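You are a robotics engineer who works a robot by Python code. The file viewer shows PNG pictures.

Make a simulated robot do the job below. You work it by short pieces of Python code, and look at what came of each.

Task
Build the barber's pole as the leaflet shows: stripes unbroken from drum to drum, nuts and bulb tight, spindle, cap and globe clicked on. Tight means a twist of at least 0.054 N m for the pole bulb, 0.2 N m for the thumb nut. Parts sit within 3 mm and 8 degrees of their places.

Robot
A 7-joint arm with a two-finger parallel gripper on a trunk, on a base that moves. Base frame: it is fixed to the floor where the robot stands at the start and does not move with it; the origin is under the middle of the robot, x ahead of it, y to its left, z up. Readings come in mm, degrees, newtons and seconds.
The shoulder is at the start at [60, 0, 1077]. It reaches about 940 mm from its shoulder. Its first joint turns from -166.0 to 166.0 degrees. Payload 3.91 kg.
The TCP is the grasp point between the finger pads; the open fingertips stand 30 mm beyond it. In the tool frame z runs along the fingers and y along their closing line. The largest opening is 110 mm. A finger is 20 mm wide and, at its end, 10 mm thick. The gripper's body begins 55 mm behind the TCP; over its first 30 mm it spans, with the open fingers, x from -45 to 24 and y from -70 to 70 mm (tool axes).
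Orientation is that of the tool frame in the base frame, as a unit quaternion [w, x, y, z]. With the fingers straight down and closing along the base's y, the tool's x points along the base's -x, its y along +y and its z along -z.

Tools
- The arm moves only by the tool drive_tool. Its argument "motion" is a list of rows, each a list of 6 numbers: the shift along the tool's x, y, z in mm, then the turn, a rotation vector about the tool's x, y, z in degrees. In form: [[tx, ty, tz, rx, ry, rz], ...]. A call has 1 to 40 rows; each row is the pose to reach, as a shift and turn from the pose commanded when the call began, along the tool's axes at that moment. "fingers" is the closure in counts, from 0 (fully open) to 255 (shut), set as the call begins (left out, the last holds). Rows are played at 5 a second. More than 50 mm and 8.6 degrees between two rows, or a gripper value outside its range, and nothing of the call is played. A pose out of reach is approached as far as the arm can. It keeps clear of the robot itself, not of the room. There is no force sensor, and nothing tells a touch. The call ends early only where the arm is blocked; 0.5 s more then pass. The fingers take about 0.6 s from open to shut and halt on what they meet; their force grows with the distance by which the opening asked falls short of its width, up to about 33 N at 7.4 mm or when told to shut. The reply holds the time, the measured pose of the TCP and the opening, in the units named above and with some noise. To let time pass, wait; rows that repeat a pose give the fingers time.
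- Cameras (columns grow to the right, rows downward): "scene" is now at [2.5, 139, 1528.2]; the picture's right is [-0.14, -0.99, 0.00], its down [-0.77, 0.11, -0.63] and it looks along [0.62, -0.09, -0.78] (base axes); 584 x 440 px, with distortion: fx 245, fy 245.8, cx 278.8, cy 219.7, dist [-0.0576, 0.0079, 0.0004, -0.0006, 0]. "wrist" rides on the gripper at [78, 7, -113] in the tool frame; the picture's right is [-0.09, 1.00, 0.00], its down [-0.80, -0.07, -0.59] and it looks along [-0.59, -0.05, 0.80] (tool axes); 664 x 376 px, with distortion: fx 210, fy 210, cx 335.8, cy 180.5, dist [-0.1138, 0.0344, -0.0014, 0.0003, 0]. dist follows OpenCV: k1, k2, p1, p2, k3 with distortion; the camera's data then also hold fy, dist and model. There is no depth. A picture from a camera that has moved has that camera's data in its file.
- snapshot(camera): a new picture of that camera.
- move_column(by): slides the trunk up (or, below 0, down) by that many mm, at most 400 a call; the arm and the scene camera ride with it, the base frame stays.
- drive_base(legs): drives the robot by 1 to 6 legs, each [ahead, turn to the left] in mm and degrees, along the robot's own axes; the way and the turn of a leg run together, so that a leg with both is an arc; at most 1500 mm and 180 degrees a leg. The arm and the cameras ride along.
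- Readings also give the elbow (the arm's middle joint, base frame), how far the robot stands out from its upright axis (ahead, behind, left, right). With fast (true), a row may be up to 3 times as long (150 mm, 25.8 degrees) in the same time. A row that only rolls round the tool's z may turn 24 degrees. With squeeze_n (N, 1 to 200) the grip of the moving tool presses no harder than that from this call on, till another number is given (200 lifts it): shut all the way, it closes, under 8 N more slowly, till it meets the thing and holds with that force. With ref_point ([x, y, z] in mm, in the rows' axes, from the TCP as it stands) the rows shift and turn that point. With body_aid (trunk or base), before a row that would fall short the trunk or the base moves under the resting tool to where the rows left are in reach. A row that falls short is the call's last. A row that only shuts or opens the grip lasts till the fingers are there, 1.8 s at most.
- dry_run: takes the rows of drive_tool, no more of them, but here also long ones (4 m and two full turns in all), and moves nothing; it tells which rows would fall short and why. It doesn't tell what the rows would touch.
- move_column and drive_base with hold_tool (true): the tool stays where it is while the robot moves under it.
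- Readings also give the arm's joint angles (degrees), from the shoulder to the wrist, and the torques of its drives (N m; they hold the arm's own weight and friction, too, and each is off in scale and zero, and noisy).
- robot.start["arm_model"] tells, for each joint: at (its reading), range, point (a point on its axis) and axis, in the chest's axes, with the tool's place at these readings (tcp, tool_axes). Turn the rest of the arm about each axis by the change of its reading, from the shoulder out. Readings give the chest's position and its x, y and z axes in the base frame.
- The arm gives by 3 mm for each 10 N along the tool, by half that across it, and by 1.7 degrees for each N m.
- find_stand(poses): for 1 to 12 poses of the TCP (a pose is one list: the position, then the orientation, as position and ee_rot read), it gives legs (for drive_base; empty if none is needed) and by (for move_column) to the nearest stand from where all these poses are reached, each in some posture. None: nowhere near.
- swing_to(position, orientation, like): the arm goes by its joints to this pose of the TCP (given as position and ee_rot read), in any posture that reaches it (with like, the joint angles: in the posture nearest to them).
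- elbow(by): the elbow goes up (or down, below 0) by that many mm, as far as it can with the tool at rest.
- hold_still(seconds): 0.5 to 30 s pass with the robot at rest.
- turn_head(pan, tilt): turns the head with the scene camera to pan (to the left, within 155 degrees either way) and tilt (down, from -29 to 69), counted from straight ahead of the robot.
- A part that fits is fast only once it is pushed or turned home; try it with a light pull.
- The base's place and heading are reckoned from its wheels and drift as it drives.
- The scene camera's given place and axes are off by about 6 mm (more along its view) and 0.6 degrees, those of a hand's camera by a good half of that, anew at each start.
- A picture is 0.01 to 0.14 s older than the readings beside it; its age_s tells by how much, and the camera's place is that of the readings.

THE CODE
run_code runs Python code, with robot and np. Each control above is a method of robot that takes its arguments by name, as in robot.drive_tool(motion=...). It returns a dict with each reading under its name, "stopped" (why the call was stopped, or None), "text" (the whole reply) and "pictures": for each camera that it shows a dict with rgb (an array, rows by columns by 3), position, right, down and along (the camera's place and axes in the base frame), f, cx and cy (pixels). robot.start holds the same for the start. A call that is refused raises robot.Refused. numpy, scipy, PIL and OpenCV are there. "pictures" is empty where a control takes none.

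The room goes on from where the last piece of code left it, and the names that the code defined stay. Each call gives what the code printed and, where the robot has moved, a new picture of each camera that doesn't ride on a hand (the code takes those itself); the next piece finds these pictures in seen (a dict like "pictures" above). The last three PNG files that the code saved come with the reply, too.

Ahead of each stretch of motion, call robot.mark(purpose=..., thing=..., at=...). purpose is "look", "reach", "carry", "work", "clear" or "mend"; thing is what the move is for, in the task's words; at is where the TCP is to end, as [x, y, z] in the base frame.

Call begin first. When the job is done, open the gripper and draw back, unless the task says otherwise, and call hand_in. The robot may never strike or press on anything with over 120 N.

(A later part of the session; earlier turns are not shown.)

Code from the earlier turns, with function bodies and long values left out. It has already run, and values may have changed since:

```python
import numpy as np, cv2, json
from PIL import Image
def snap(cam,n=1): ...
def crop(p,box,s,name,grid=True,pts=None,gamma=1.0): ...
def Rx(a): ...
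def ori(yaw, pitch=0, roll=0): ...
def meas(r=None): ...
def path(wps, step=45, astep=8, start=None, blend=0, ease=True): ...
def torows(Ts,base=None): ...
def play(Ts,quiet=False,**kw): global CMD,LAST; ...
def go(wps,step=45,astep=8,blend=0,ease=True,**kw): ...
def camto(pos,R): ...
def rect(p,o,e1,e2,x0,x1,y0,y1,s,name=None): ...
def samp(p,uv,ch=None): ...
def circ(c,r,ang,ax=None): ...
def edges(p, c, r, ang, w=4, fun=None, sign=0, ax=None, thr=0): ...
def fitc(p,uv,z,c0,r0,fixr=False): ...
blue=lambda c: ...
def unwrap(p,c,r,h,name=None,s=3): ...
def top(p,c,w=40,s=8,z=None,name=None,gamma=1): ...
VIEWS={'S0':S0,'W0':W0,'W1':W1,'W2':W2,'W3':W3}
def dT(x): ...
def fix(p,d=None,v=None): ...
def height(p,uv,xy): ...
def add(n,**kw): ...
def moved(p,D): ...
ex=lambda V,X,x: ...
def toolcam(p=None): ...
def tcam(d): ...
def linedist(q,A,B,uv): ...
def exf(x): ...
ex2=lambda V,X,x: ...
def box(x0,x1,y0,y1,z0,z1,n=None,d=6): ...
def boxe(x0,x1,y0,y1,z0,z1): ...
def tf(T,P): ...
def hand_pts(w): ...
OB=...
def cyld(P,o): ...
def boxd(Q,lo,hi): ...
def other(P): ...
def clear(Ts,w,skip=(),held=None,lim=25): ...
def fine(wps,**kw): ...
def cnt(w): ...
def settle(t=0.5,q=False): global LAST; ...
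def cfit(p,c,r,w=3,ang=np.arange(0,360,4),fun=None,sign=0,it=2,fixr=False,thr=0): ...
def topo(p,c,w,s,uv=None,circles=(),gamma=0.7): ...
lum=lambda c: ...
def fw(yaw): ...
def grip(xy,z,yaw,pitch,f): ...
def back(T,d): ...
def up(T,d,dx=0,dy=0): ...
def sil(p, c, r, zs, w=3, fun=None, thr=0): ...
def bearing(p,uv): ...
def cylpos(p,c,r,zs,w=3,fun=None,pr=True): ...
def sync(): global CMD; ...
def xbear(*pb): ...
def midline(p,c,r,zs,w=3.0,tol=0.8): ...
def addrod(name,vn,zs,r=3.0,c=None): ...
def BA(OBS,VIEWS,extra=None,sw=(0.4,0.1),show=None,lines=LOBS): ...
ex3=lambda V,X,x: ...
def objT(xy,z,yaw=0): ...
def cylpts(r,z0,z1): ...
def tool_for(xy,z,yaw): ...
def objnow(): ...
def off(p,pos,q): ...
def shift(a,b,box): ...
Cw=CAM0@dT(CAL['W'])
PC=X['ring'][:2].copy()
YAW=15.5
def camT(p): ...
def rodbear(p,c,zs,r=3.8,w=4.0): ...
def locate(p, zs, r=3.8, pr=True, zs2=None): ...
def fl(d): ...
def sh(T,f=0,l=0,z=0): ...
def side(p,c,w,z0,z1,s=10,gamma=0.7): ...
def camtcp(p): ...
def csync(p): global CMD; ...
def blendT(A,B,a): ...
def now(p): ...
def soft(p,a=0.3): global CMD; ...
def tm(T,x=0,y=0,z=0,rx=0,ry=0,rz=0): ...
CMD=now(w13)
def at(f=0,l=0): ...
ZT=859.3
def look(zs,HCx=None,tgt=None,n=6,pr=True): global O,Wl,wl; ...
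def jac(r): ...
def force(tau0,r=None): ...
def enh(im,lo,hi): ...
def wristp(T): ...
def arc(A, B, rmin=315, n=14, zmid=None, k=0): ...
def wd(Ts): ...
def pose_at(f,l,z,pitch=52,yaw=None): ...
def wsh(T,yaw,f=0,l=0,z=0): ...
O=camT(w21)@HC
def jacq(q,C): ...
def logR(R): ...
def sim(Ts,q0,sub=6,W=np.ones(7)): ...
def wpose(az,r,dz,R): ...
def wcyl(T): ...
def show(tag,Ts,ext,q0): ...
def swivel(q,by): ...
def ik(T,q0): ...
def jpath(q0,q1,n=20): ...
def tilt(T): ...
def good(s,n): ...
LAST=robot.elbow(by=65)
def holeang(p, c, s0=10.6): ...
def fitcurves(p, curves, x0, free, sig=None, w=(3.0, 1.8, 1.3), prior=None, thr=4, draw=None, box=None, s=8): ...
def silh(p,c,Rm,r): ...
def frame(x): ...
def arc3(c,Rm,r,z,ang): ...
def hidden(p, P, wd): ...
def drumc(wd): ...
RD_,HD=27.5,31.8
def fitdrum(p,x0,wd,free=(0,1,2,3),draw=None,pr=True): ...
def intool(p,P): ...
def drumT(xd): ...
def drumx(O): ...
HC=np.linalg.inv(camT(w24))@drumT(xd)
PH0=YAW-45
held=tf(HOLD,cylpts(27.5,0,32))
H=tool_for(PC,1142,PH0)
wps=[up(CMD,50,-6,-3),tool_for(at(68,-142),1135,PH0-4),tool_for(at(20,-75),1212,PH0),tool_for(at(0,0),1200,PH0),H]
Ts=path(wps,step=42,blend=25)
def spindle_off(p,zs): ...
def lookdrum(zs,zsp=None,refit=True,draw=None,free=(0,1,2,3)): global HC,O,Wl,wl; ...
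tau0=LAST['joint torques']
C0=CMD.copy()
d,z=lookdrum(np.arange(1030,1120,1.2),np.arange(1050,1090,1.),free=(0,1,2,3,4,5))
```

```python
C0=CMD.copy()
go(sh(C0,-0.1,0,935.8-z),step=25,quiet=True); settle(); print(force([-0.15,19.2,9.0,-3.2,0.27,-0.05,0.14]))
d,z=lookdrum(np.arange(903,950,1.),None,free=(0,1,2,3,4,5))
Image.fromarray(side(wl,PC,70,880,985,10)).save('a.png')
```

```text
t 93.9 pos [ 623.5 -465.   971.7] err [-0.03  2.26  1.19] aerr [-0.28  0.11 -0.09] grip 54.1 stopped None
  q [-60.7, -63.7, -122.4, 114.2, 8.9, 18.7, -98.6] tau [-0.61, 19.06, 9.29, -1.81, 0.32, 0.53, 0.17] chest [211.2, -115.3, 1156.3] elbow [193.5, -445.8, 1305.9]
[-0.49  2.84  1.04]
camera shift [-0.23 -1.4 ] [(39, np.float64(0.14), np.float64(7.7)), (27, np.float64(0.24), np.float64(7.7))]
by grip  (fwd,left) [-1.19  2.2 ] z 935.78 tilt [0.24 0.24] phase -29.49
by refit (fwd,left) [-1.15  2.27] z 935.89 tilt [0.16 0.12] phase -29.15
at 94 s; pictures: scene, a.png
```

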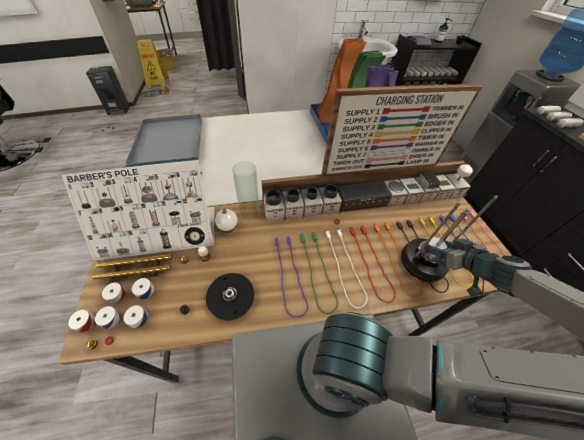

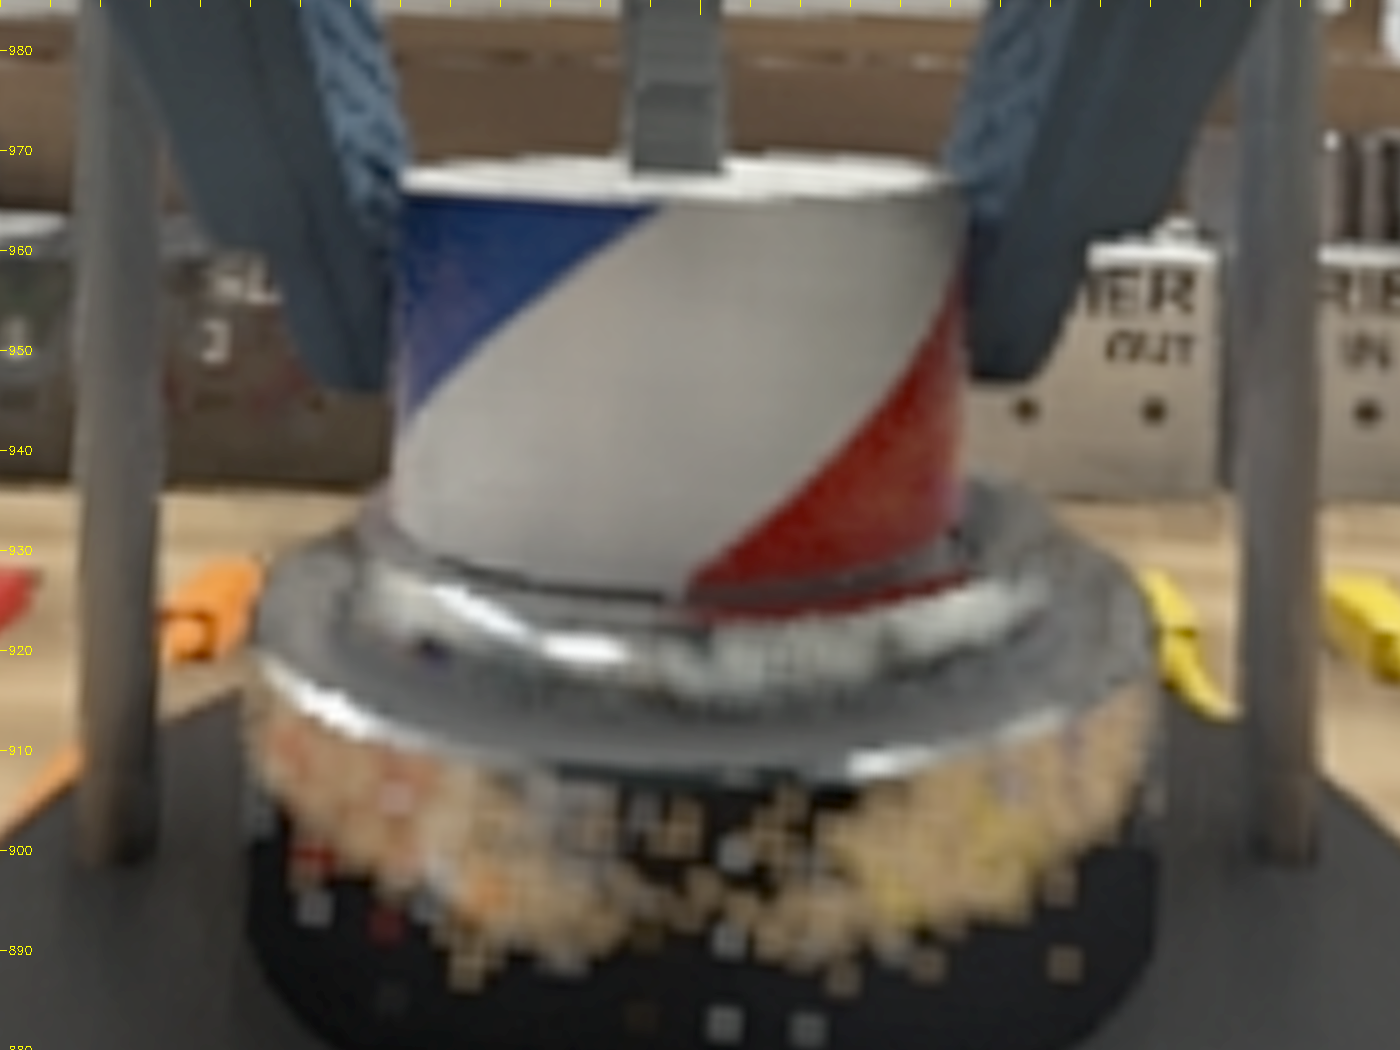

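```python
play([sh(CMD,0.8,-1.9,-0.6)],quiet=True); settle(); print(force([-0.15,19.2,9.0,-3.2,0.27,-0.05,0.14]))
d,z=lookdrum(np.arange(903,950,1.),np.arange(972,990,0.5),free=(0,1,2,3,4,5))
```

```text
t 95.0 pos [ 624.2 -466.   968.8] err [-0.61  2.87 -1.11] aerr [-0.11  0.08  0.13] grip 54.1 stopped None
  q [-60.9, -64.0, -122.6, 113.7, 8.8, 19.0, -98.5] tau [-0.51, 19.38, 9.01, -3.07, 0.29, 0.0, 0.13] chest [211.1, -115.0, 1156.3] elbow [195.6, -444.2, 1307.0]
[0.34 0.21 0.08]
camera shift [-0.46 -0.73] [(41, np.float64(0.11), np.float64(7.7)), (35, np.float64(0.29), np.float64(7.8))]
by grip  (fwd,left) [-1.27  0.61] z 933.91 tilt [0.19 0.13] phase -29.41
by refit (fwd,left) [-1.55  0.59] z 934.03 tilt [0.01 0.12] phase -29.55
spindle left, width (np.float64(0.4086512928938804), np.float64(10.264050291780757), 33)
at 95 s; pictures: scene
```

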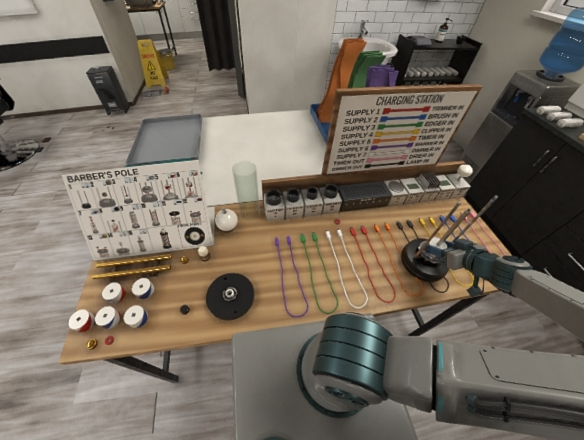

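```python
robot.mark(purpose='clear',thing='drum',at=back(CMD,60)[:3,3].tolist())
play([CMD],fingers=cnt(68),quiet=True); soft(wl,0.3)
OB['drums']=(*PC,27.5,934,966)
qP=LAST['joint angles']
DP={'A':([358.4,602.2],278.0),'B':([375.3,528.1],48.4),'C':([385.0,444.7],139.2),'D':([448.8,544.7],348.0),'E':([471.3,457.9],80.4)}
GB=grip(DP['B'][0],895,3.4,52,15); PreB=up(back(GB,45),15)
E0=pose_at(-75,30,1200,47)   # high point in front of the pole
def via(A,Ms,B,rmin=318,n=6):
    out=[];P=[A]+Ms+[B]
    for a,b in zip(P[:-1],P[1:]): out+=arc(a,b,rmin=rmin,n=n)
    return out
A1=sh(back(CMD,50),-15,0,15)
for pit in (10,25,40):
  for r,dz in((250,250),(200,300),(330,300),(400,200)):
    for yw in (-15,12,40):
        M=wpose(-5,r,dz,ori(yw,pit)); E1=pose_at(-70,90,1230,38)
        Ts=path([A1,E1]+via(E1,[M],up(PreB,70))+[PreB],blend=40); s=show((pit,r,dz,yw),Ts,path([GB],start=PreB),qP)
```

```text
(10, 250, 250, -15) L 1468 end [-82.  64.  11.  73. -67.  73. 135.] ext [ -80.   68.    9.   72.  -69.   69.  136.  255.  267. 1262.] j2 -62..68 j4max 134 err 0.4
(10, 250, 250, 12) L 1471 end [-89.  64.  -2.  73. -57.  66. 132.] ext [ -87.   68.   -3.   72.  -58.   62.  133.  218.  263. 1263.] j2 -62..68 j4max 134 err 0.4
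(10, 250, 250, 40) L 1476 end [-102.   66.  -25.   73.  -35.   57.  121.] ext [ -99.   71.  -26.   72.  -35.   53.  122.  152.  252. 1247.] j2 -62..71 j4max 134 err 0.4
(10, 200, 300, -15) L 1482 end [-73.  67.  27.  73. -79.  81. 138.] ext [ -71.   71.   25.   72.  -82.   77.  139.  302.  269. 1248.] j2 -62..71 j4max 133 err 0.4
(10, 200, 300, 12) L 1486 end [-77.  65.  19.  73. -74.  77. 137.] ext [ -75.   70.   17.   72.  -76.   73.  138.  280.  268. 1256.] j2 -62..70 j4max 133 err 0.4
(10, 200, 300, 40) L 1491 end [-84.  64.   8.  73. -64.  71. 134.] ext [ -81.   68.    6.   72.  -67.   67.  136.  246.  266. 1263.] j2 -62..68 j4max 133 err 0.4
(10, 330, 300, -15) L 1516 end [-97.  65. -15.  73. -45.  61. 127.] ext [ -94.   69.  -16.   72.  -46.   56.  128.  181.  257. 1258.] j2 -62..69 j4max 122 err 0.4
(10, 330, 300, 12) L 1519 end [-105.   68.  -31.   73.  -29.   55.  118.] ext [-102.   73.  -31.   72.  -29.   51.  119.  138.  249. 1240.] j2 -62..73 j4max 122 err 0.4
(10, 330, 300, 40) L 1521 end [-114.   75.  -50.   73.   -4.   52.  103.] ext [-111.   80.  -49.   72.   -4.   48.  104.   91.  235. 1201.] j2 -62..80 j4max 122 err 0.4
(10, 400, 200, -15) L 1547 end [-163.  -51.  -98.  124.  -98.   73.  117.] ext [-163.  -51.  -98.  124.  -98.   73.  117.  569.  -90. 1394.] j2 -62..-9 j4max 124 err 431.1
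(10, 400, 200, 12) L 1549 end [-164.  -63.  -95.  118. -100.   79.  111.] ext [-164.  -63.  -95.  118. -100.   79.  111.  610.  -90. 1328.] j2 -66..-10 j4max 122 err 427.2
(10, 400, 200, 40) L 1549 end [-163.  -61.  -97.  113. -102.   72.  105.] ext [-163.  -61.  -97.  113. -102.   72.  105.  606.  -93. 1337.] j2 -62..-12 j4max 122 err 447.7
(25, 250, 250, -15) L 1485 end [-73.  67.  26.  73. -79.  81. 138.] ext [ -71.   71.   24.   72.  -82.   77.  139.  300.  269. 1249.] j2 -62..71 j4max 134 err 0.4
(25, 250, 250, 12) L 1491 end [-80.  64.  14.  73. -70.  74. 136.] ext [ -78.   69.   13.   72.  -72.   71.  137.  266.  267. 1260.] j2 -62..69 j4max 134 err 0.4
(25, 250, 250, 40) L 1498 end [-104.   67.  -29.   73.  -31.   56.  119.] ext [-101.   72.  -29.   72.  -31.   51.  120.  143.  250. 1243.] j2 -62..72 j4max 134 err 0.4
(25, 200, 300, -15) L 1493 end [-67.  70.  38.  73. -89.  88. 139.] ext [ -65.   74.   36.   72.  -91.   85.  139.  334.  269. 1230.] j2 -62..74 j4max 133 err 0.4
(25, 200, 300, 12) L 1497 end [-70.  68.  32.  73. -83.  84. 138.] ext [ -68.   72.   30.   72.  -86.   81.  139.  316.  269. 1241.] j2 -62..72 j4max 133 err 0.4
(25, 200, 300, 40) L 1508 end [-78.  65.  17.  73. -72.  76. 137.] ext [ -76.   69.   15.   72.  -74.   72.  138.  274.  268. 1258.] j2 -62..69 j4max 134 err 0.4
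(25, 330, 300, -15) L 1552 end [-90.  64.  -2.  73. -56.  66. 131.] ext [ -87.   68.   -4.   72.  -58.   62.  133.  217.  263. 1263.] j2 -62..68 j4max 122 err 0.4
(25, 330, 300, 12) L 1557 end [-102.   66.  -24.   73.  -35.   57.  122.] ext [ -99.   71.  -25.   72.  -36.   53.  123.  154.  252. 1248.] j2 -62..71 j4max 122 err 0.4
(25, 330, 300, 40) L 1558 end [-118.   79.  -58.   73.    8.   52.   96.] ext [-114.   84.  -57.   72.    9.   48.   96.   75.  228. 1178.] j2 -62..84 j4max 122 err 0.4
(25, 400, 200, -15) L 1590 end [-235.  -83. -114.   76. -113.  107.  136.] ext [-235.  -83. -122.   74. -110.   99.  137.  393.  260. 1181.] j2 -83..-9 j4max 141 err 370.8
(25, 400, 200, 12) L 1593 end [-163.   -4.  -82.  128.  -59.   68.  121.] ext [-163.   -4.  -82.  129.  -59.   68.  122.  291.  -65. 1536.] j2 -67..-4 j4max 129 err 433.2
(25, 400, 200, 40) L 1588 end [-163.  -67.  -98.  113. -108.   75.  105.] ext [-163.  -67.  -99.  113. -108.   75.  105.  622.  -98. 1303.] j2 -67..-13 j4max 122 err 457.0
(40, 250, 250, -15) L 1514 end [-64.  73.  45.  73. -94.  93. 139.] ext [ -62.   77.   43.   72.  -97.   89.  139.  351.  268. 1217.] j2 -62..77 j4max 134 err 0.4
(40, 250, 250, 12) L 1521 end [-67.  71.  39.  73. -89.  89. 139.] ext [ -65.   75.   37.   72.  -92.   85.  139.  337.  269. 1229.] j2 -62..75 j4max 134 err 0.4
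(40, 250, 250, 40) L 1528 end [-114.   74.  -48.   73.   -6.   52.  104.] ext [-110.   79.  -48.   72.   -6.   48.  105.   95.  236. 1205.] j2 -62..79 j4max 134 err 0.4
(40, 200, 300, -15) L 1516 end [ 65. -76. 128.  73.  -2.  52. 102.] ext [  69.  -80.  129.   72.   -1.   47.  102.   88.  233. 1197.] j2 -80..-15 j4max 133 err 0.4
(40, 200, 300, 12) L 1523 end [ 65. -76. 129.  73.  -2.  52. 102.] ext [  69.  -80.  130.   72.   -1.   47.  102.   88.  234. 1197.] j2 -80..-9 j4max 133 err 0.5
(40, 200, 300, 40) L 1535 end [-68.  69.  36.  73. -86.  87. 139.] ext [ -66.   73.   34.   72.  -89.   83.  139.  327.  269. 1235.] j2 -62..73 j4max 133 err 0.7
(40, 330, 300, -15) L 1598 end [-81.  64.  13.  73. -68.  74. 136.] ext [ -79.   69.   11.   72.  -71.   70.  137.  261.  267. 1261.] j2 -62..69 j4max 122 err 0.3
(40, 330, 300, 12) L 1604 end [-94.  64. -10.  73. -49.  63. 129.] ext [ -91.   69.  -11.   72.  -51.   58.  130.  194.  260. 1261.] j2 -62..69 j4max 122 err 0.4
(40, 330, 300, 40) L 1602 end [-121.   88.  -72.   73.   27.   55.   84.] ext [-118.   91.  -70.   72.   29.   51.   85.   57.  216. 1134.] j2 -62..91 j4max 122 err 0.4
(40, 400, 200, -15) L 1636 end [-106.   68.  -31.   73.  -28.   55.  117.] ext [-102.   73.  -32.   72.  -28.   51.  118.  136.  248. 1239.] j2 -70..73 j4max 138 err 378.2
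(40, 400, 200, 12) L 1640 end [-163.   -9.  -77.  135.  -65.   70.  131.] ext [-163.   -9.  -77.  136.  -65.   70.  133.  320.  -68. 1534.] j2 -70..-9 j4max 142 err 427.8
(40, 400, 200, 40) L 1630 end [-163.  -51.  -92.  116. -103.   81.  105.] ext [-163.  -51.  -93.  116. -103.   81.  105.  569.  -90. 1393.] j2 -74..-16 j4max 122 err 478.6
at 96 s; pictures: scene
```

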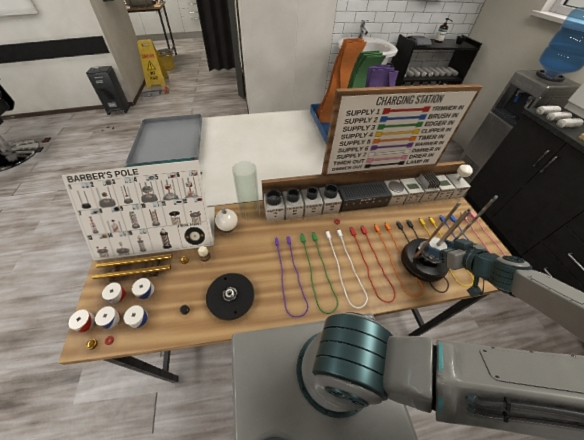

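```python
MID=wpose(-5,250,250,ori(10,20)); print(MID[:3,3])
def out_path(start,Pre,rise=70):
    A1=sh(back(start,50),-15,0,15); A1[2,3]=max(A1[2,3],start[2,3]+40); E1=pose_at(-70,90,1232,38)
    mid=[pose_at(-72,15,1150,47)] if A1[2,3]<1110 else []
    return path([A1]+mid+[E1]+via(E1,[MID],up(Pre,rise))+[Pre],blend=40,start=start)
def in_path(start,Aw,Bw,Hw):
    L=up(start,80)
    return path([L]+via(L,[MID],Aw)+[Bw,Hw],blend=25,start=start)
q=qP; st=CMD
for k in 'BCADE':
    xy,ph=DP[k]; j={'B':1,'C':2,'A':3,'D':4,'E':5}[k]; yw=(ph-(PH0+90*j)+YAW+180)%360-180
    G=grip(xy,895,yw,52,15); Pre=up(back(G,45),15); Ts=out_path(st,Pre); s=show(k+' out yaw %.0f'%yw,Ts,path([G],start=Pre),q); q=s[-1,:7]
    tp=lambda f,l,z:grip(at(f,l),z+36,YAW,52,15)
    Ts=in_path(G,tp(-20,100,1212),tp(0,0,1205),tp(0,0,1142)); st=tp(0,0,934+32*j); s=show('  in',Ts,path([st],start=Ts[-1]),q); q=s[-1,:7]
xy,ph=DP['B']; G=grip(xy,895,3.4,52,15); Pre=up(back(G,45),15)
for k in 'ABCDE': OB['d'+k]=(*DP[k][0],27.5,ZT,ZT+32)
Ts=out_path(CMD,Pre); clear(Ts,68,skip=('table',),lim=25); clear(path([G],start=Pre,step=10),64,lim=20); print(len(Ts)); print(robot.dry_run(motion=torows(Ts[:40]))['text'])
```

```text
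[ 586.47  -59.43 1214.16]
B out yaw 3 L 1498 end [-82.  64.  10.  73. -66.  72. 135.] ext [ -80.   68.    8.   72.  -68.   68.  136.  252.  266. 1262.] j2 -62..68 j4max 134 err 0.4
  in L 1334 end [ -53.  -38. -111.  111.   23.   37.  -89.] ext [ -60.  -59. -122.  115.   16.   20. -101.  196. -429. 1338.] j2 -59..66 j4max 134 err 0.2
C out yaw 4 L 1368 end [-75.  56.  20.  96. -77.  72. 150.] ext [ -73.   61.   17.   94.  -81.   69.  152.  294.  249. 1310.] j2 -57..61 j4max 134 err 0.8
  in L 1236 end [ -54.  -37. -112.  111.   25.   38.  -91.] ext [ -60.  -54. -121.  115.   20.   23. -101.  199. -412. 1366.] j2 -54..58 j4max 135 err 0.2
A out yaw 53 L 1423 end [-118.   70.  -53.   97.  -33.   -5.   99.] ext [-112.   76.  -51.   88.  -32.   -5.  100.   83.  227. 1223.] j2 -52..76 j4max 135 err 0.9
  in L 1361 end [  35.   28.  -52.  111.   79.   78. -126.] ext [  40.   40.  -46.  115.   89.   78. -141.  489. -252. 1430.] j2 -17..73 j4max 135 err 0.2
D out yaw 33 L 1313 end [ -70.   54.   12.   98. -102.   49.  141.] ext [ -68.   61.   10.   91. -105.   47.  141.  325.  246. 1308.] j2 -16..61 j4max 134 err 0.3
  in L 1274 end [  33.   30.  -55.  111.   80.   80. -127.] ext [  37.   38.  -50.  114.   87.   80. -137.  486. -234. 1441.] j2 -17..58 j4max 135 err 0.2
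E out yaw 35 L 1180 end [ -56.   50.   23.  117. -119.   57.  152.] ext [ -55.   57.   20.  110. -124.   55.  153.  393.  213. 1336.] j2 -16..57 j4max 136 err 0.5
  in L 1169 end [  30.   32.  -59.  111.   81.   82. -127.] ext [  33.   36.  -56.  113.   86.   82. -133.  483. -218. 1450.] j2 -17..54 j4max 136 err 0.3
clear 36 {('finger', 'rod1'): (10.7, 0), ('finger', 'rod2'): (9.4, 0), ('finger', 'stack'): (22.4, 0), ('finger', 'drums'): (6.5, 0), ('finger', 'dA'): (22.3, 35)}
clear 7 {('finger', 'dA'): (1.0, 6), ('finger', 'dB'): (4.5, 4), ('finger', 'dC'): (14.3, 4), ('finger', 'table'): (9.4, 6)}
36
every row is in reach
at 96 s; pictures: scene
```

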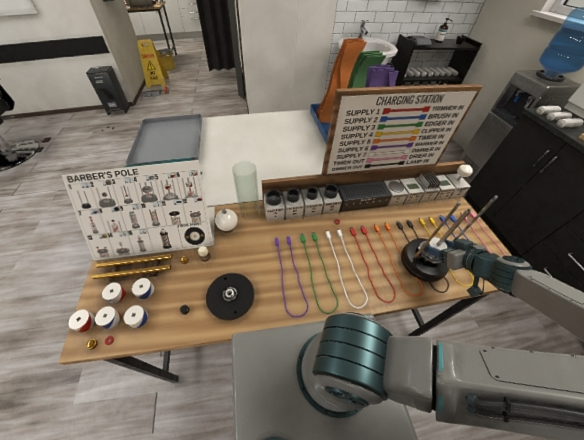

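```python
G=grip(xy,900,3.4,52,15); Pre=up(back(G,45),12); Ts=out_path(CMD,Pre)
robot.mark(purpose='reach',thing='drum',at=G[:3,3].tolist())
play(Ts,quiet=True); settle()
Wa=snap('wrist',8); wa=fix(Wa); VIEWS['W25']=Wa
crop(Wa,(130,0,560,240),3.4,'a.png')
for k in 'ABCE': print(k,end=' '); fitdrum(wa,[*DP[k][0],859.3,DP[k][1]],68)
```

```text
t 103.6 pos [325.4 524.7 941. ] err [ 0.47 -0.41  1.3 ] aerr [-0.23  0.14  0.19] grip 68.2 stopped None
  q [-82.6, 63.5, 9.6, 73.2, -65.6, 71.9, 134.2] tau [-0.13, -26.93, 1.57, -6.57, -0.65, 0.55, 0.11] chest [209.6, -114.0, 1157.0] elbow [238.1, 257.6, 1293.3]
A drum [358.2  602.12 860.11 278.15   0.     0.    27.5   31.8 ] 210 0.21
B drum [373.87 528.05 860.32  47.43   0.     0.    27.5   31.8 ] 210 0.19
C drum [384.85 445.08 859.66 138.85   0.     0.    27.5   31.8 ] 216 0.2
E drum [471.57 458.09 859.47  79.02   0.     0.    27.5   31.8 ] 152 0.19
at 104 s; pictures: scene, a.png
```

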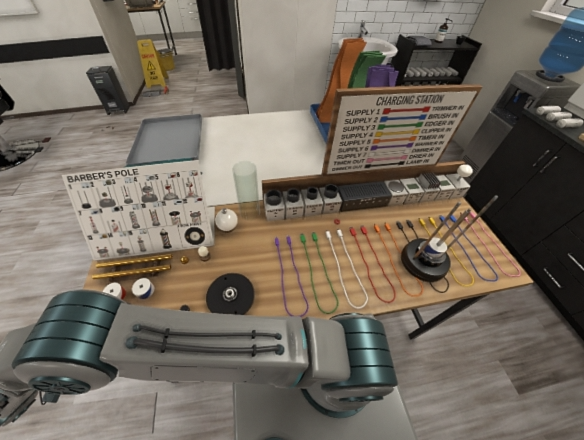

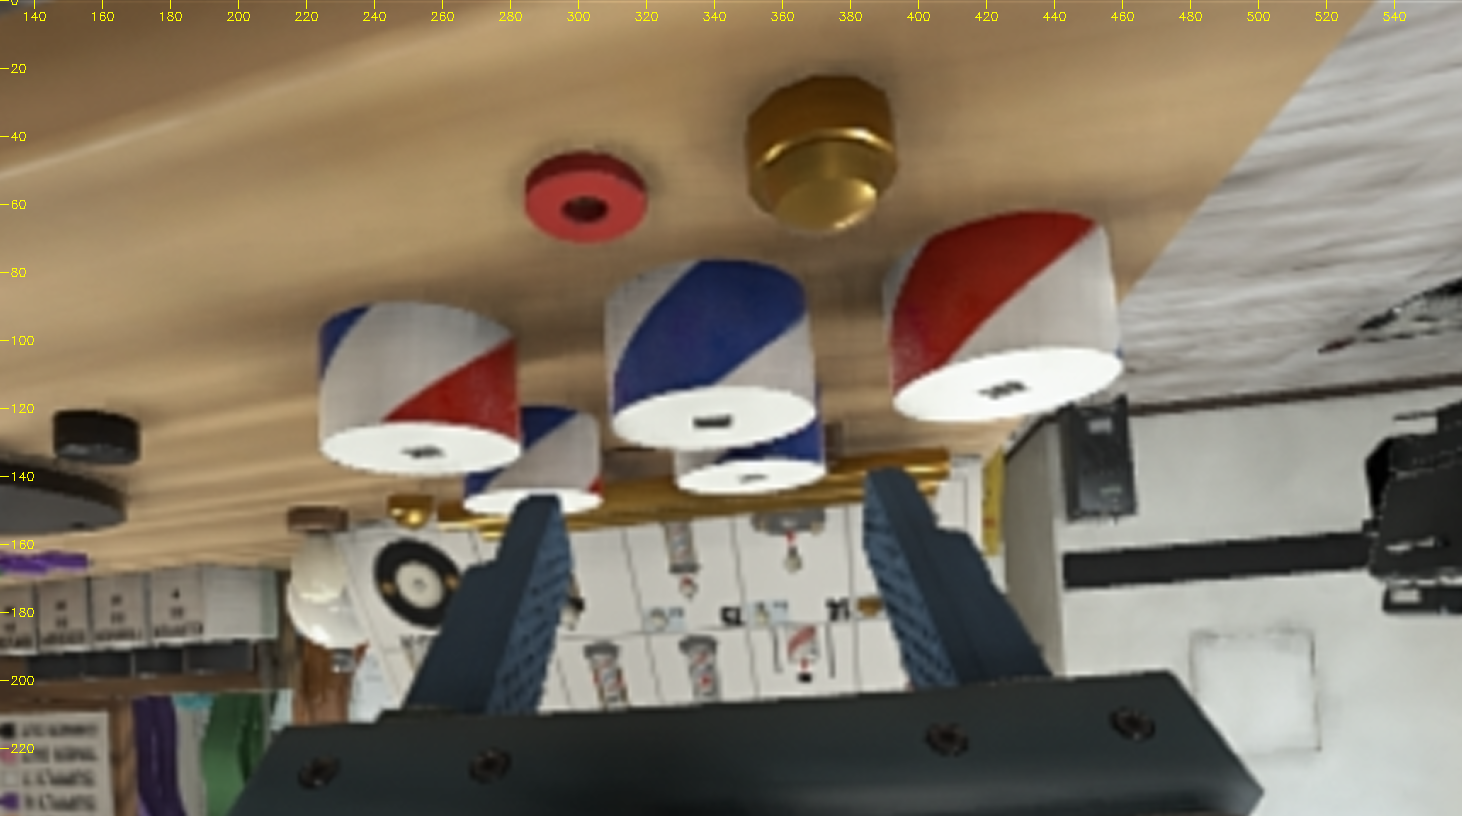

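```python
Wa=snap('wrist',6); wa=fix(Wa)
print(np.round(camtcp(wa)[:3,3],2), np.round(meas()[:3,3],2), np.round(CMD[:3,3],2))
xB=fitdrum(wa,[373.9,528.05,ZT,47.4],68,free=(0,1,3),draw='d.png')
xA=fitdrum(wa,[358.2,602.1,ZT,278.1],68,free=(0,1,3))
xC=fitdrum(wa,[384.85,445.1,ZT,138.9],68,free=(0,1,3))
print(RD_,HD)
OB['dB']=(xB[0],xB[1],27.5,ZT,ZT+32)
for yaw in (-4,0,2.5,6,10):
  for z in (895,900):
    G=grip(xB[:2],z,yaw,52,15)
    print(yaw,z,end=' '); clear(path([G]),64,skip=('dB',),lim=14)
Image.fromarray(Wa['rgb']).resize((1328,752)).save('w.png')
```

```text
[324.4  524.19 940.74] [325.4 524.7 941. ] [324.93 525.11 939.7 ]
drum [376.14 528.43 859.3   47.87   0.     0.    27.5   31.8 ] 217 0.31
drum [359.77 603.09 859.3  278.29   0.     0.    27.5   31.8 ] 208 0.29
drum [385.68 444.69 859.3  138.61   0.     0.    27.5   31.8 ] 216 0.2
27.5 31.8
-4 895 clear 2 {('finger', 'dA'): (-2.1, 1), ('finger', 'dC'): (13.4, 1), ('finger', 'table'): (9.4, 1)}
-4 900 clear 2 {('finger', 'dA'): (0.8, 1), ('finger', 'dC'): (13.4, 1)}
0 895 clear 2 {('finger', 'dA'): (-0.7, 1), ('finger', 'table'): (9.4, 1)}
0 900 clear 2 {('finger', 'dA'): (0.8, 1)}
2.5 895 clear 2 {('finger', 'dA'): (0.4, 1), ('finger', 'table'): (9.4, 1)}
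2.5 900 clear 2 {('finger', 'dA'): (1.1, 1)}
6 895 clear 2 {('finger', 'dA'): (1.8, 1), ('finger', 'dC'): (13.2, 1), ('finger', 'table'): (9.4, 1)}
6 900 clear 2 {('finger', 'dA'): (3.0, 1)}
10 895 clear 2 {('finger', 'dA'): (4.0, 1), ('finger', 'dC'): (11.1, 1), ('finger', 'table'): (9.4, 1)}
10 900 clear 2 {('finger', 'dA'): (5.7, 1), ('finger', 'dC'): (12.3, 1)}
at 104 s; pictures: d.png, w.png
```

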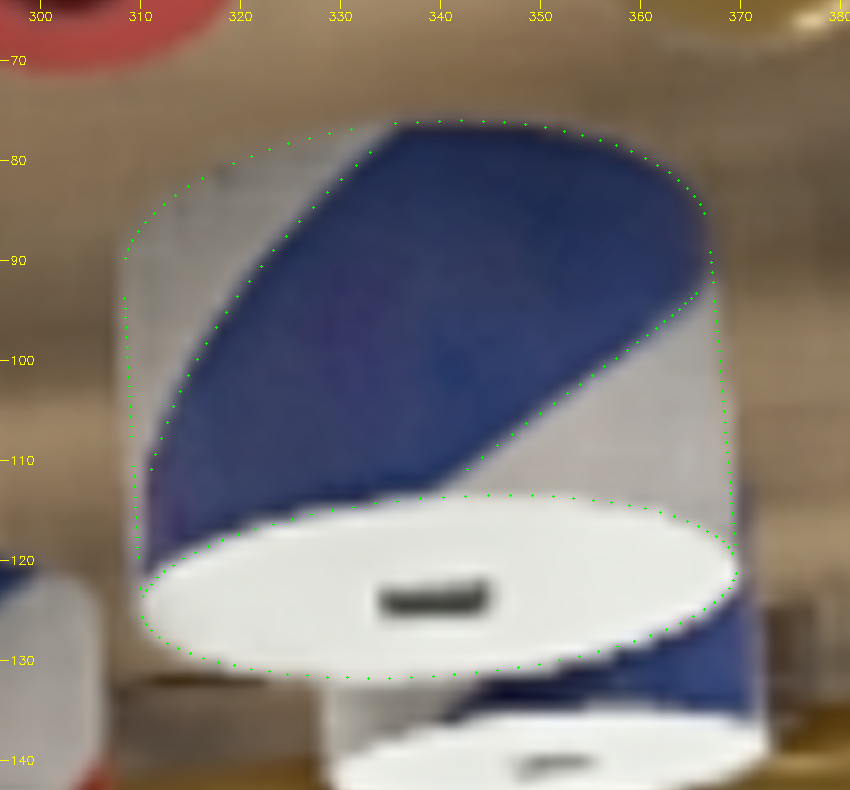

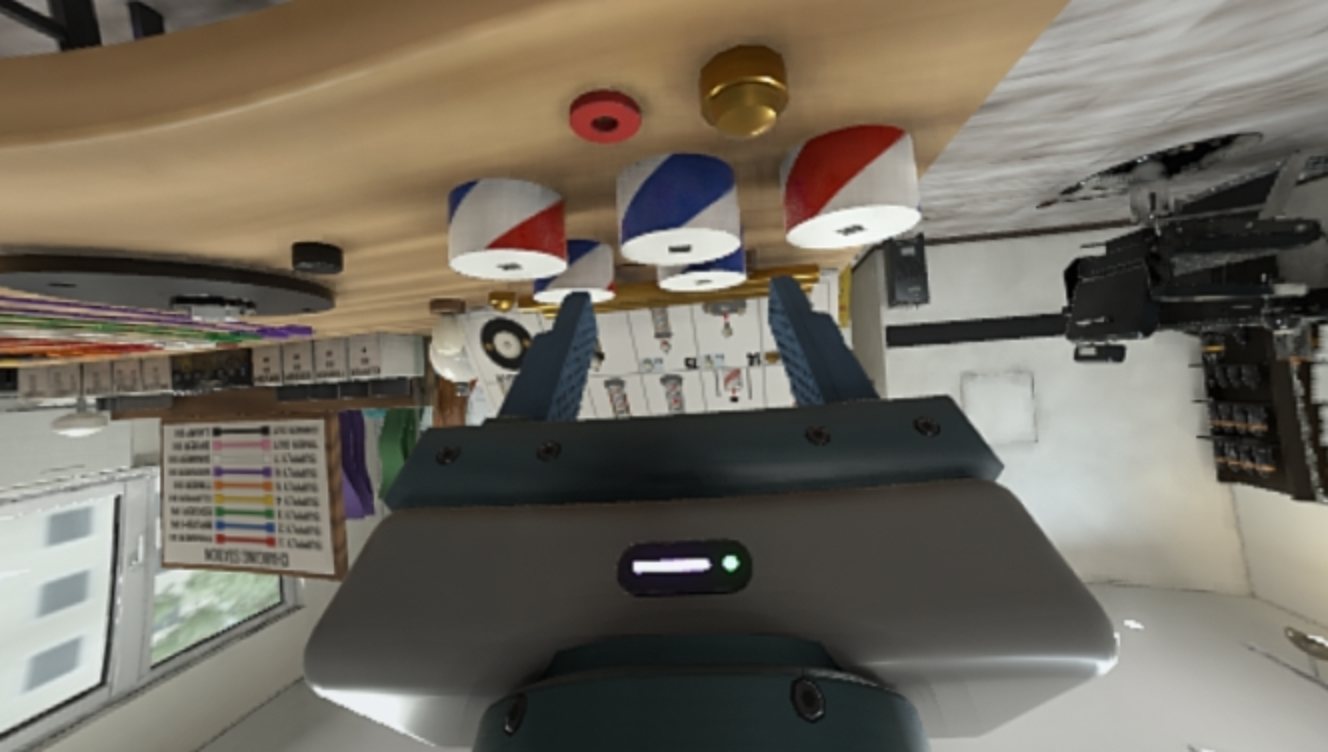

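```python
xB2=fitdrum(wa,[373.9,528.05,ZT,47.4],68); xA2=fitdrum(wa,[358.2,602.1,ZT,278.1],68)
soft(wa,0.4)
Bxy=(xB[:2]+xB2[:2])/2; Axy=(xA[:2]+xA2[:2])/2; OB['dA']=(*Axy,27.5,ZT,ZT+32); print(Bxy,Axy)
G=grip(Bxy,898,9,52,15)
Ts=path([up(back(G,22),4),G],step=22); clear(path([up(back(G,22),4),G],step=5),64,skip=('dB',),lim=14); clear(path([up(back(G,22),4),G],step=5),64,lim=5)
```

```text
drum [373.91 528.05 860.3   47.44   0.     0.    27.5   31.8 ] 210 0.19
drum [358.25 602.16 860.09 278.19   0.     0.    27.5   31.8 ] 209 0.2
[375.02 528.24] [359.01 602.63]
clear 13 {('finger', 'dA'): (5.3, 12), ('finger', 'dC'): (12.7, 12), ('finger', 'table'): (12.4, 12)}
clear 13 {('finger', 'dB'): (4.5, 12)}
at 104 s; pictures: none, as the robot has not moved
```

```python
Bxy=(xB[:2]*0.3+xB2[:2]*0.7); G=grip(Bxy,898,9,52,15)
robot.mark(purpose='reach',thing='drum',at=[float(v) for v in G[:3,3]])
r=go([up(back(G,22),4),G],step=22,fingers=cnt(64))
Wg=snap('wrist',6); wg=fix(Wg)
xd=fitdrum(wg,xB2,64,draw='d.png'); print('drum centre in tool',intool(wg,np.r_[xd[:2],xd[2]+16]), 'by TCP',tf(np.linalg.inv(meas()),[np.r_[xd[:2],xd[2]+16]]))
print(camtcp(wg)[:3,3]-G[:3,3])
Image.fromarray(Wg['rgb']).resize((1328,752)).save('w.png')
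```

```text
t 104.8 pos [360.3 527.7 894.8] err [ 0.54  1.88 -3.2 ] aerr [-0.28  0.13 -0.33] grip 63.0 stopped None
  q [-79.9, 66.8, 8.2, 75.5, -72.4, 64.3, 136.2] tau [-0.49, -26.72, 1.11, -6.3, -0.67, 0.46, 0.16] chest [209.8, -112.6, 1157.7] elbow [252.8, 264.4, 1272.8]
drum [376.23 528.76 859.41  47.65   0.     0.    27.5   31.8 ] 207 0.22
drum centre in tool [ 6.02 -0.9  23.87] by TCP [[ 5.41 -1.27 24.5 ]]
[ 1.46  1.62 -3.11]
at 105 s; pictures: scene, d.png, w.png
```

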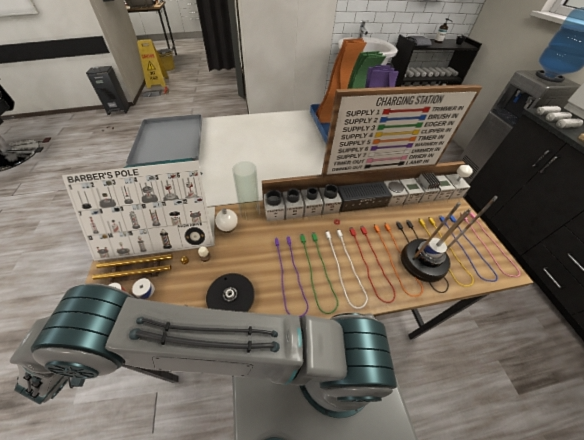

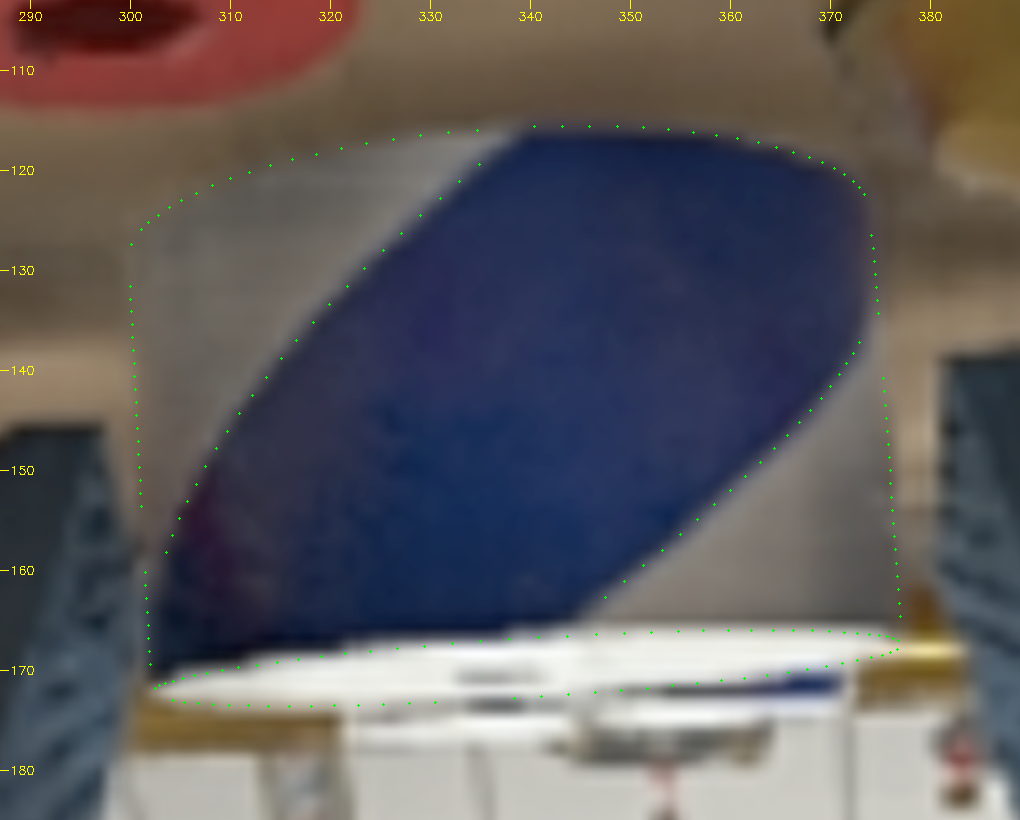

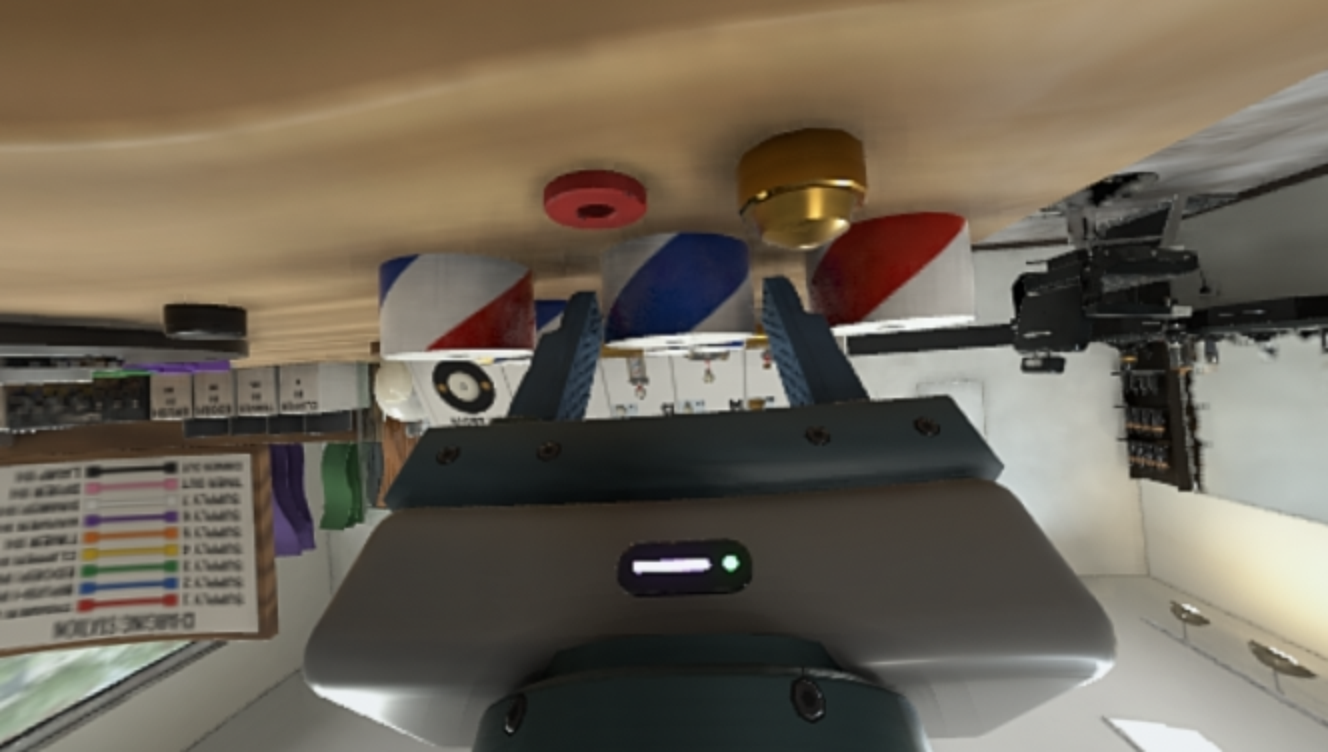

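```python
soft(wg,0.5)
r=play([tm(CMD,y=-0.4)]*2,fingers=255,squeeze_n=25)
settle()
Wg=snap('wrist',8); wg=fix(Wg)
xd=fitdrum(wg,xd,55,draw='d.png'); HC=np.linalg.inv(camT(wg))@drumT(xd); HOLD=Cw@HC; print(np.round(HOLD,2))
OB.pop('dB')
ph=PH0+90
Aw,Bw,Hw=tool_for(at(-20,100),1212,ph),tool_for(at(0,0),1205,ph),tool_for(PC,1142,ph)
print('yaw at pole',np.degrees(np.arctan2(Hw[1,2],Hw[0,2])))
soft(wg,0.3)
Ts=in_path(CMD,Aw,Bw,Hw)
clear(Ts,55,held=tf(HOLD,cylpts(27.5,0,32)),lim=20)
s=show('in',Ts,path([tool_for(PC,966,ph)],start=Hw),LAST['joint angles']); wd(Ts)
```

```text
t 105.8 pos [360.2 526.5 895.9] err [-0.17  0.21 -0.53] aerr [-0.2  -0.1  -0.07] grip 54.5 stopped None
  q [-80.0, 66.6, 8.1, 76.0, -72.6, 64.1, 136.4] tau [-0.6, -25.34, 1.49, -6.39, -0.51, 0.39, 0.12] chest [209.7, -112.7, 1157.7] elbow [256.3, 260.8, 1275.4]
t 106.3 pos [360.2 526.5 895.9] err [-0.17  0.21 -0.53] aerr [-0.2  -0.1  -0.07] grip 54.5 stopped None
  q [-80.0, 66.6, 8.1, 76.0, -72.6, 64.1, 136.4] tau [-0.38, -25.5, 1.43, -6.17, -0.54, 0.38, 0.11] chest [209.7, -112.7, 1157.7] elbow [256.3, 260.8, 1275.4]
drum [375.92 528.08 860.12  46.7    0.     0.    27.5   31.8 ] 168 0.19
[[-0.49  0.37 -0.79 19.11]
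 [ 0.61  0.79 -0.01 -0.37]
 [ 0.62 -0.48 -0.62 34.32]
 [ 0.    0.    0.    1.  ]]
yaw at pole 22.54882666347506
clear 32 {('finger', 'dA'): (11.3, 0), ('finger', 'dC'): (19.7, 0), ('finger', 'rod1'): (15.5, 31), ('finger', 'rod2'): (15.6, 31)}
in L 1332 end [ -60.  -35. -120.  106.   29.   47.  -99.] ext [ -65.  -56. -128.  111.   24.   29. -112.  223. -425. 1352.] j2 -56..64 j4max 134 err 0.3
wrist distance 355..616
at 106 s; pictures: scene, d.png
```

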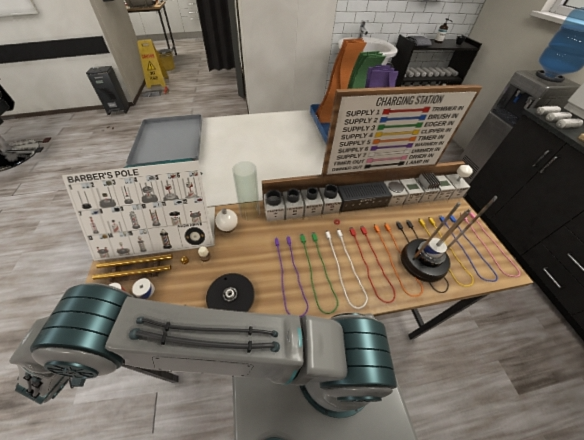

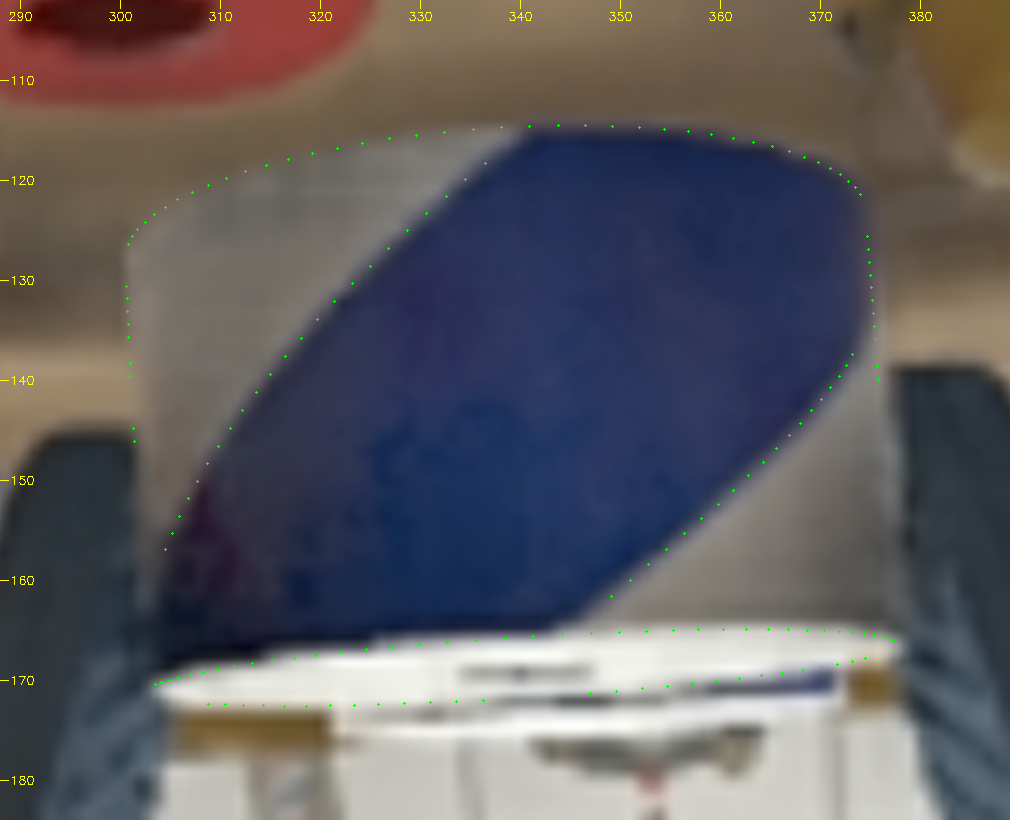

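```python
r=robot.dry_run(motion=torows(Ts)); print(r['text'])
if 'short' not in r['text'] or 'no row' in r['text'].lower() or True:
    pass
```

```text
every row is in reach
at 106 s; pictures: scene
```

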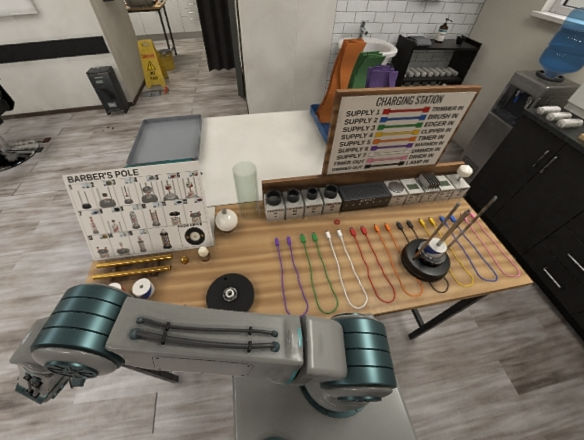

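```python
robot.mark(purpose='carry',thing='drum',at=[float(v) for v in tool_for(PC,966,ph)[:3,3]])
r=play(Ts); settle()
d,z=lookdrum(np.arange(1060,1150,1.2),np.arange(1085,1122,1.),draw='d.png')
Image.fromarray(Wl['rgb']).resize((1328,752)).save('w.png')
```

```text
t 113.2 pos [ 625.9 -469.9 1179.4] err [ 3.   -0.93  1.2 ] aerr [-0.17 -0.17  0.07] grip 54.5 stopped None
  q [31.2, 36.2, -61.0, 106.3, 80.9, 90.7, -130.8] tau [-0.58, -17.23, -4.51, -6.37, 0.63, 0.46, 0.14] chest [210.6, -114.5, 1158.3] elbow [482.5, -214.3, 1453.9]
t 113.7 pos [ 626.1 -469.9 1179.2] err [ 3.2  -0.93  1.  ] aerr [-0.09 -0.05  0.13] grip 54.5 stopped None
  q [31.1, 36.2, -60.9, 106.2, 80.9, 90.6, -130.7] tau [-0.29, -16.62, -4.23, -6.76, 0.69, 0.52, 0.13] chest [210.4, -114.6, 1158.3] elbow [482.5, -214.3, 1453.9]
camera shift [-0.19 -1.06] [(39, np.float64(0.2), np.float64(8.0)), (35, np.float64(0.29), np.float64(7.7))]
by grip  (fwd,left) [ 2.04 -2.51] z 1140.28 tilt [-0.07  0.15] phase 60.55
by refit (fwd,left) [ 1.1  -2.44] z 1140.09 tilt [-0.07  0.15] phase 60.57
spindle left, width (np.float64(1.238956565991023), np.float64(9.913326850510453), 33)
at 114 s; pictures: scene, d.png, w.png
```

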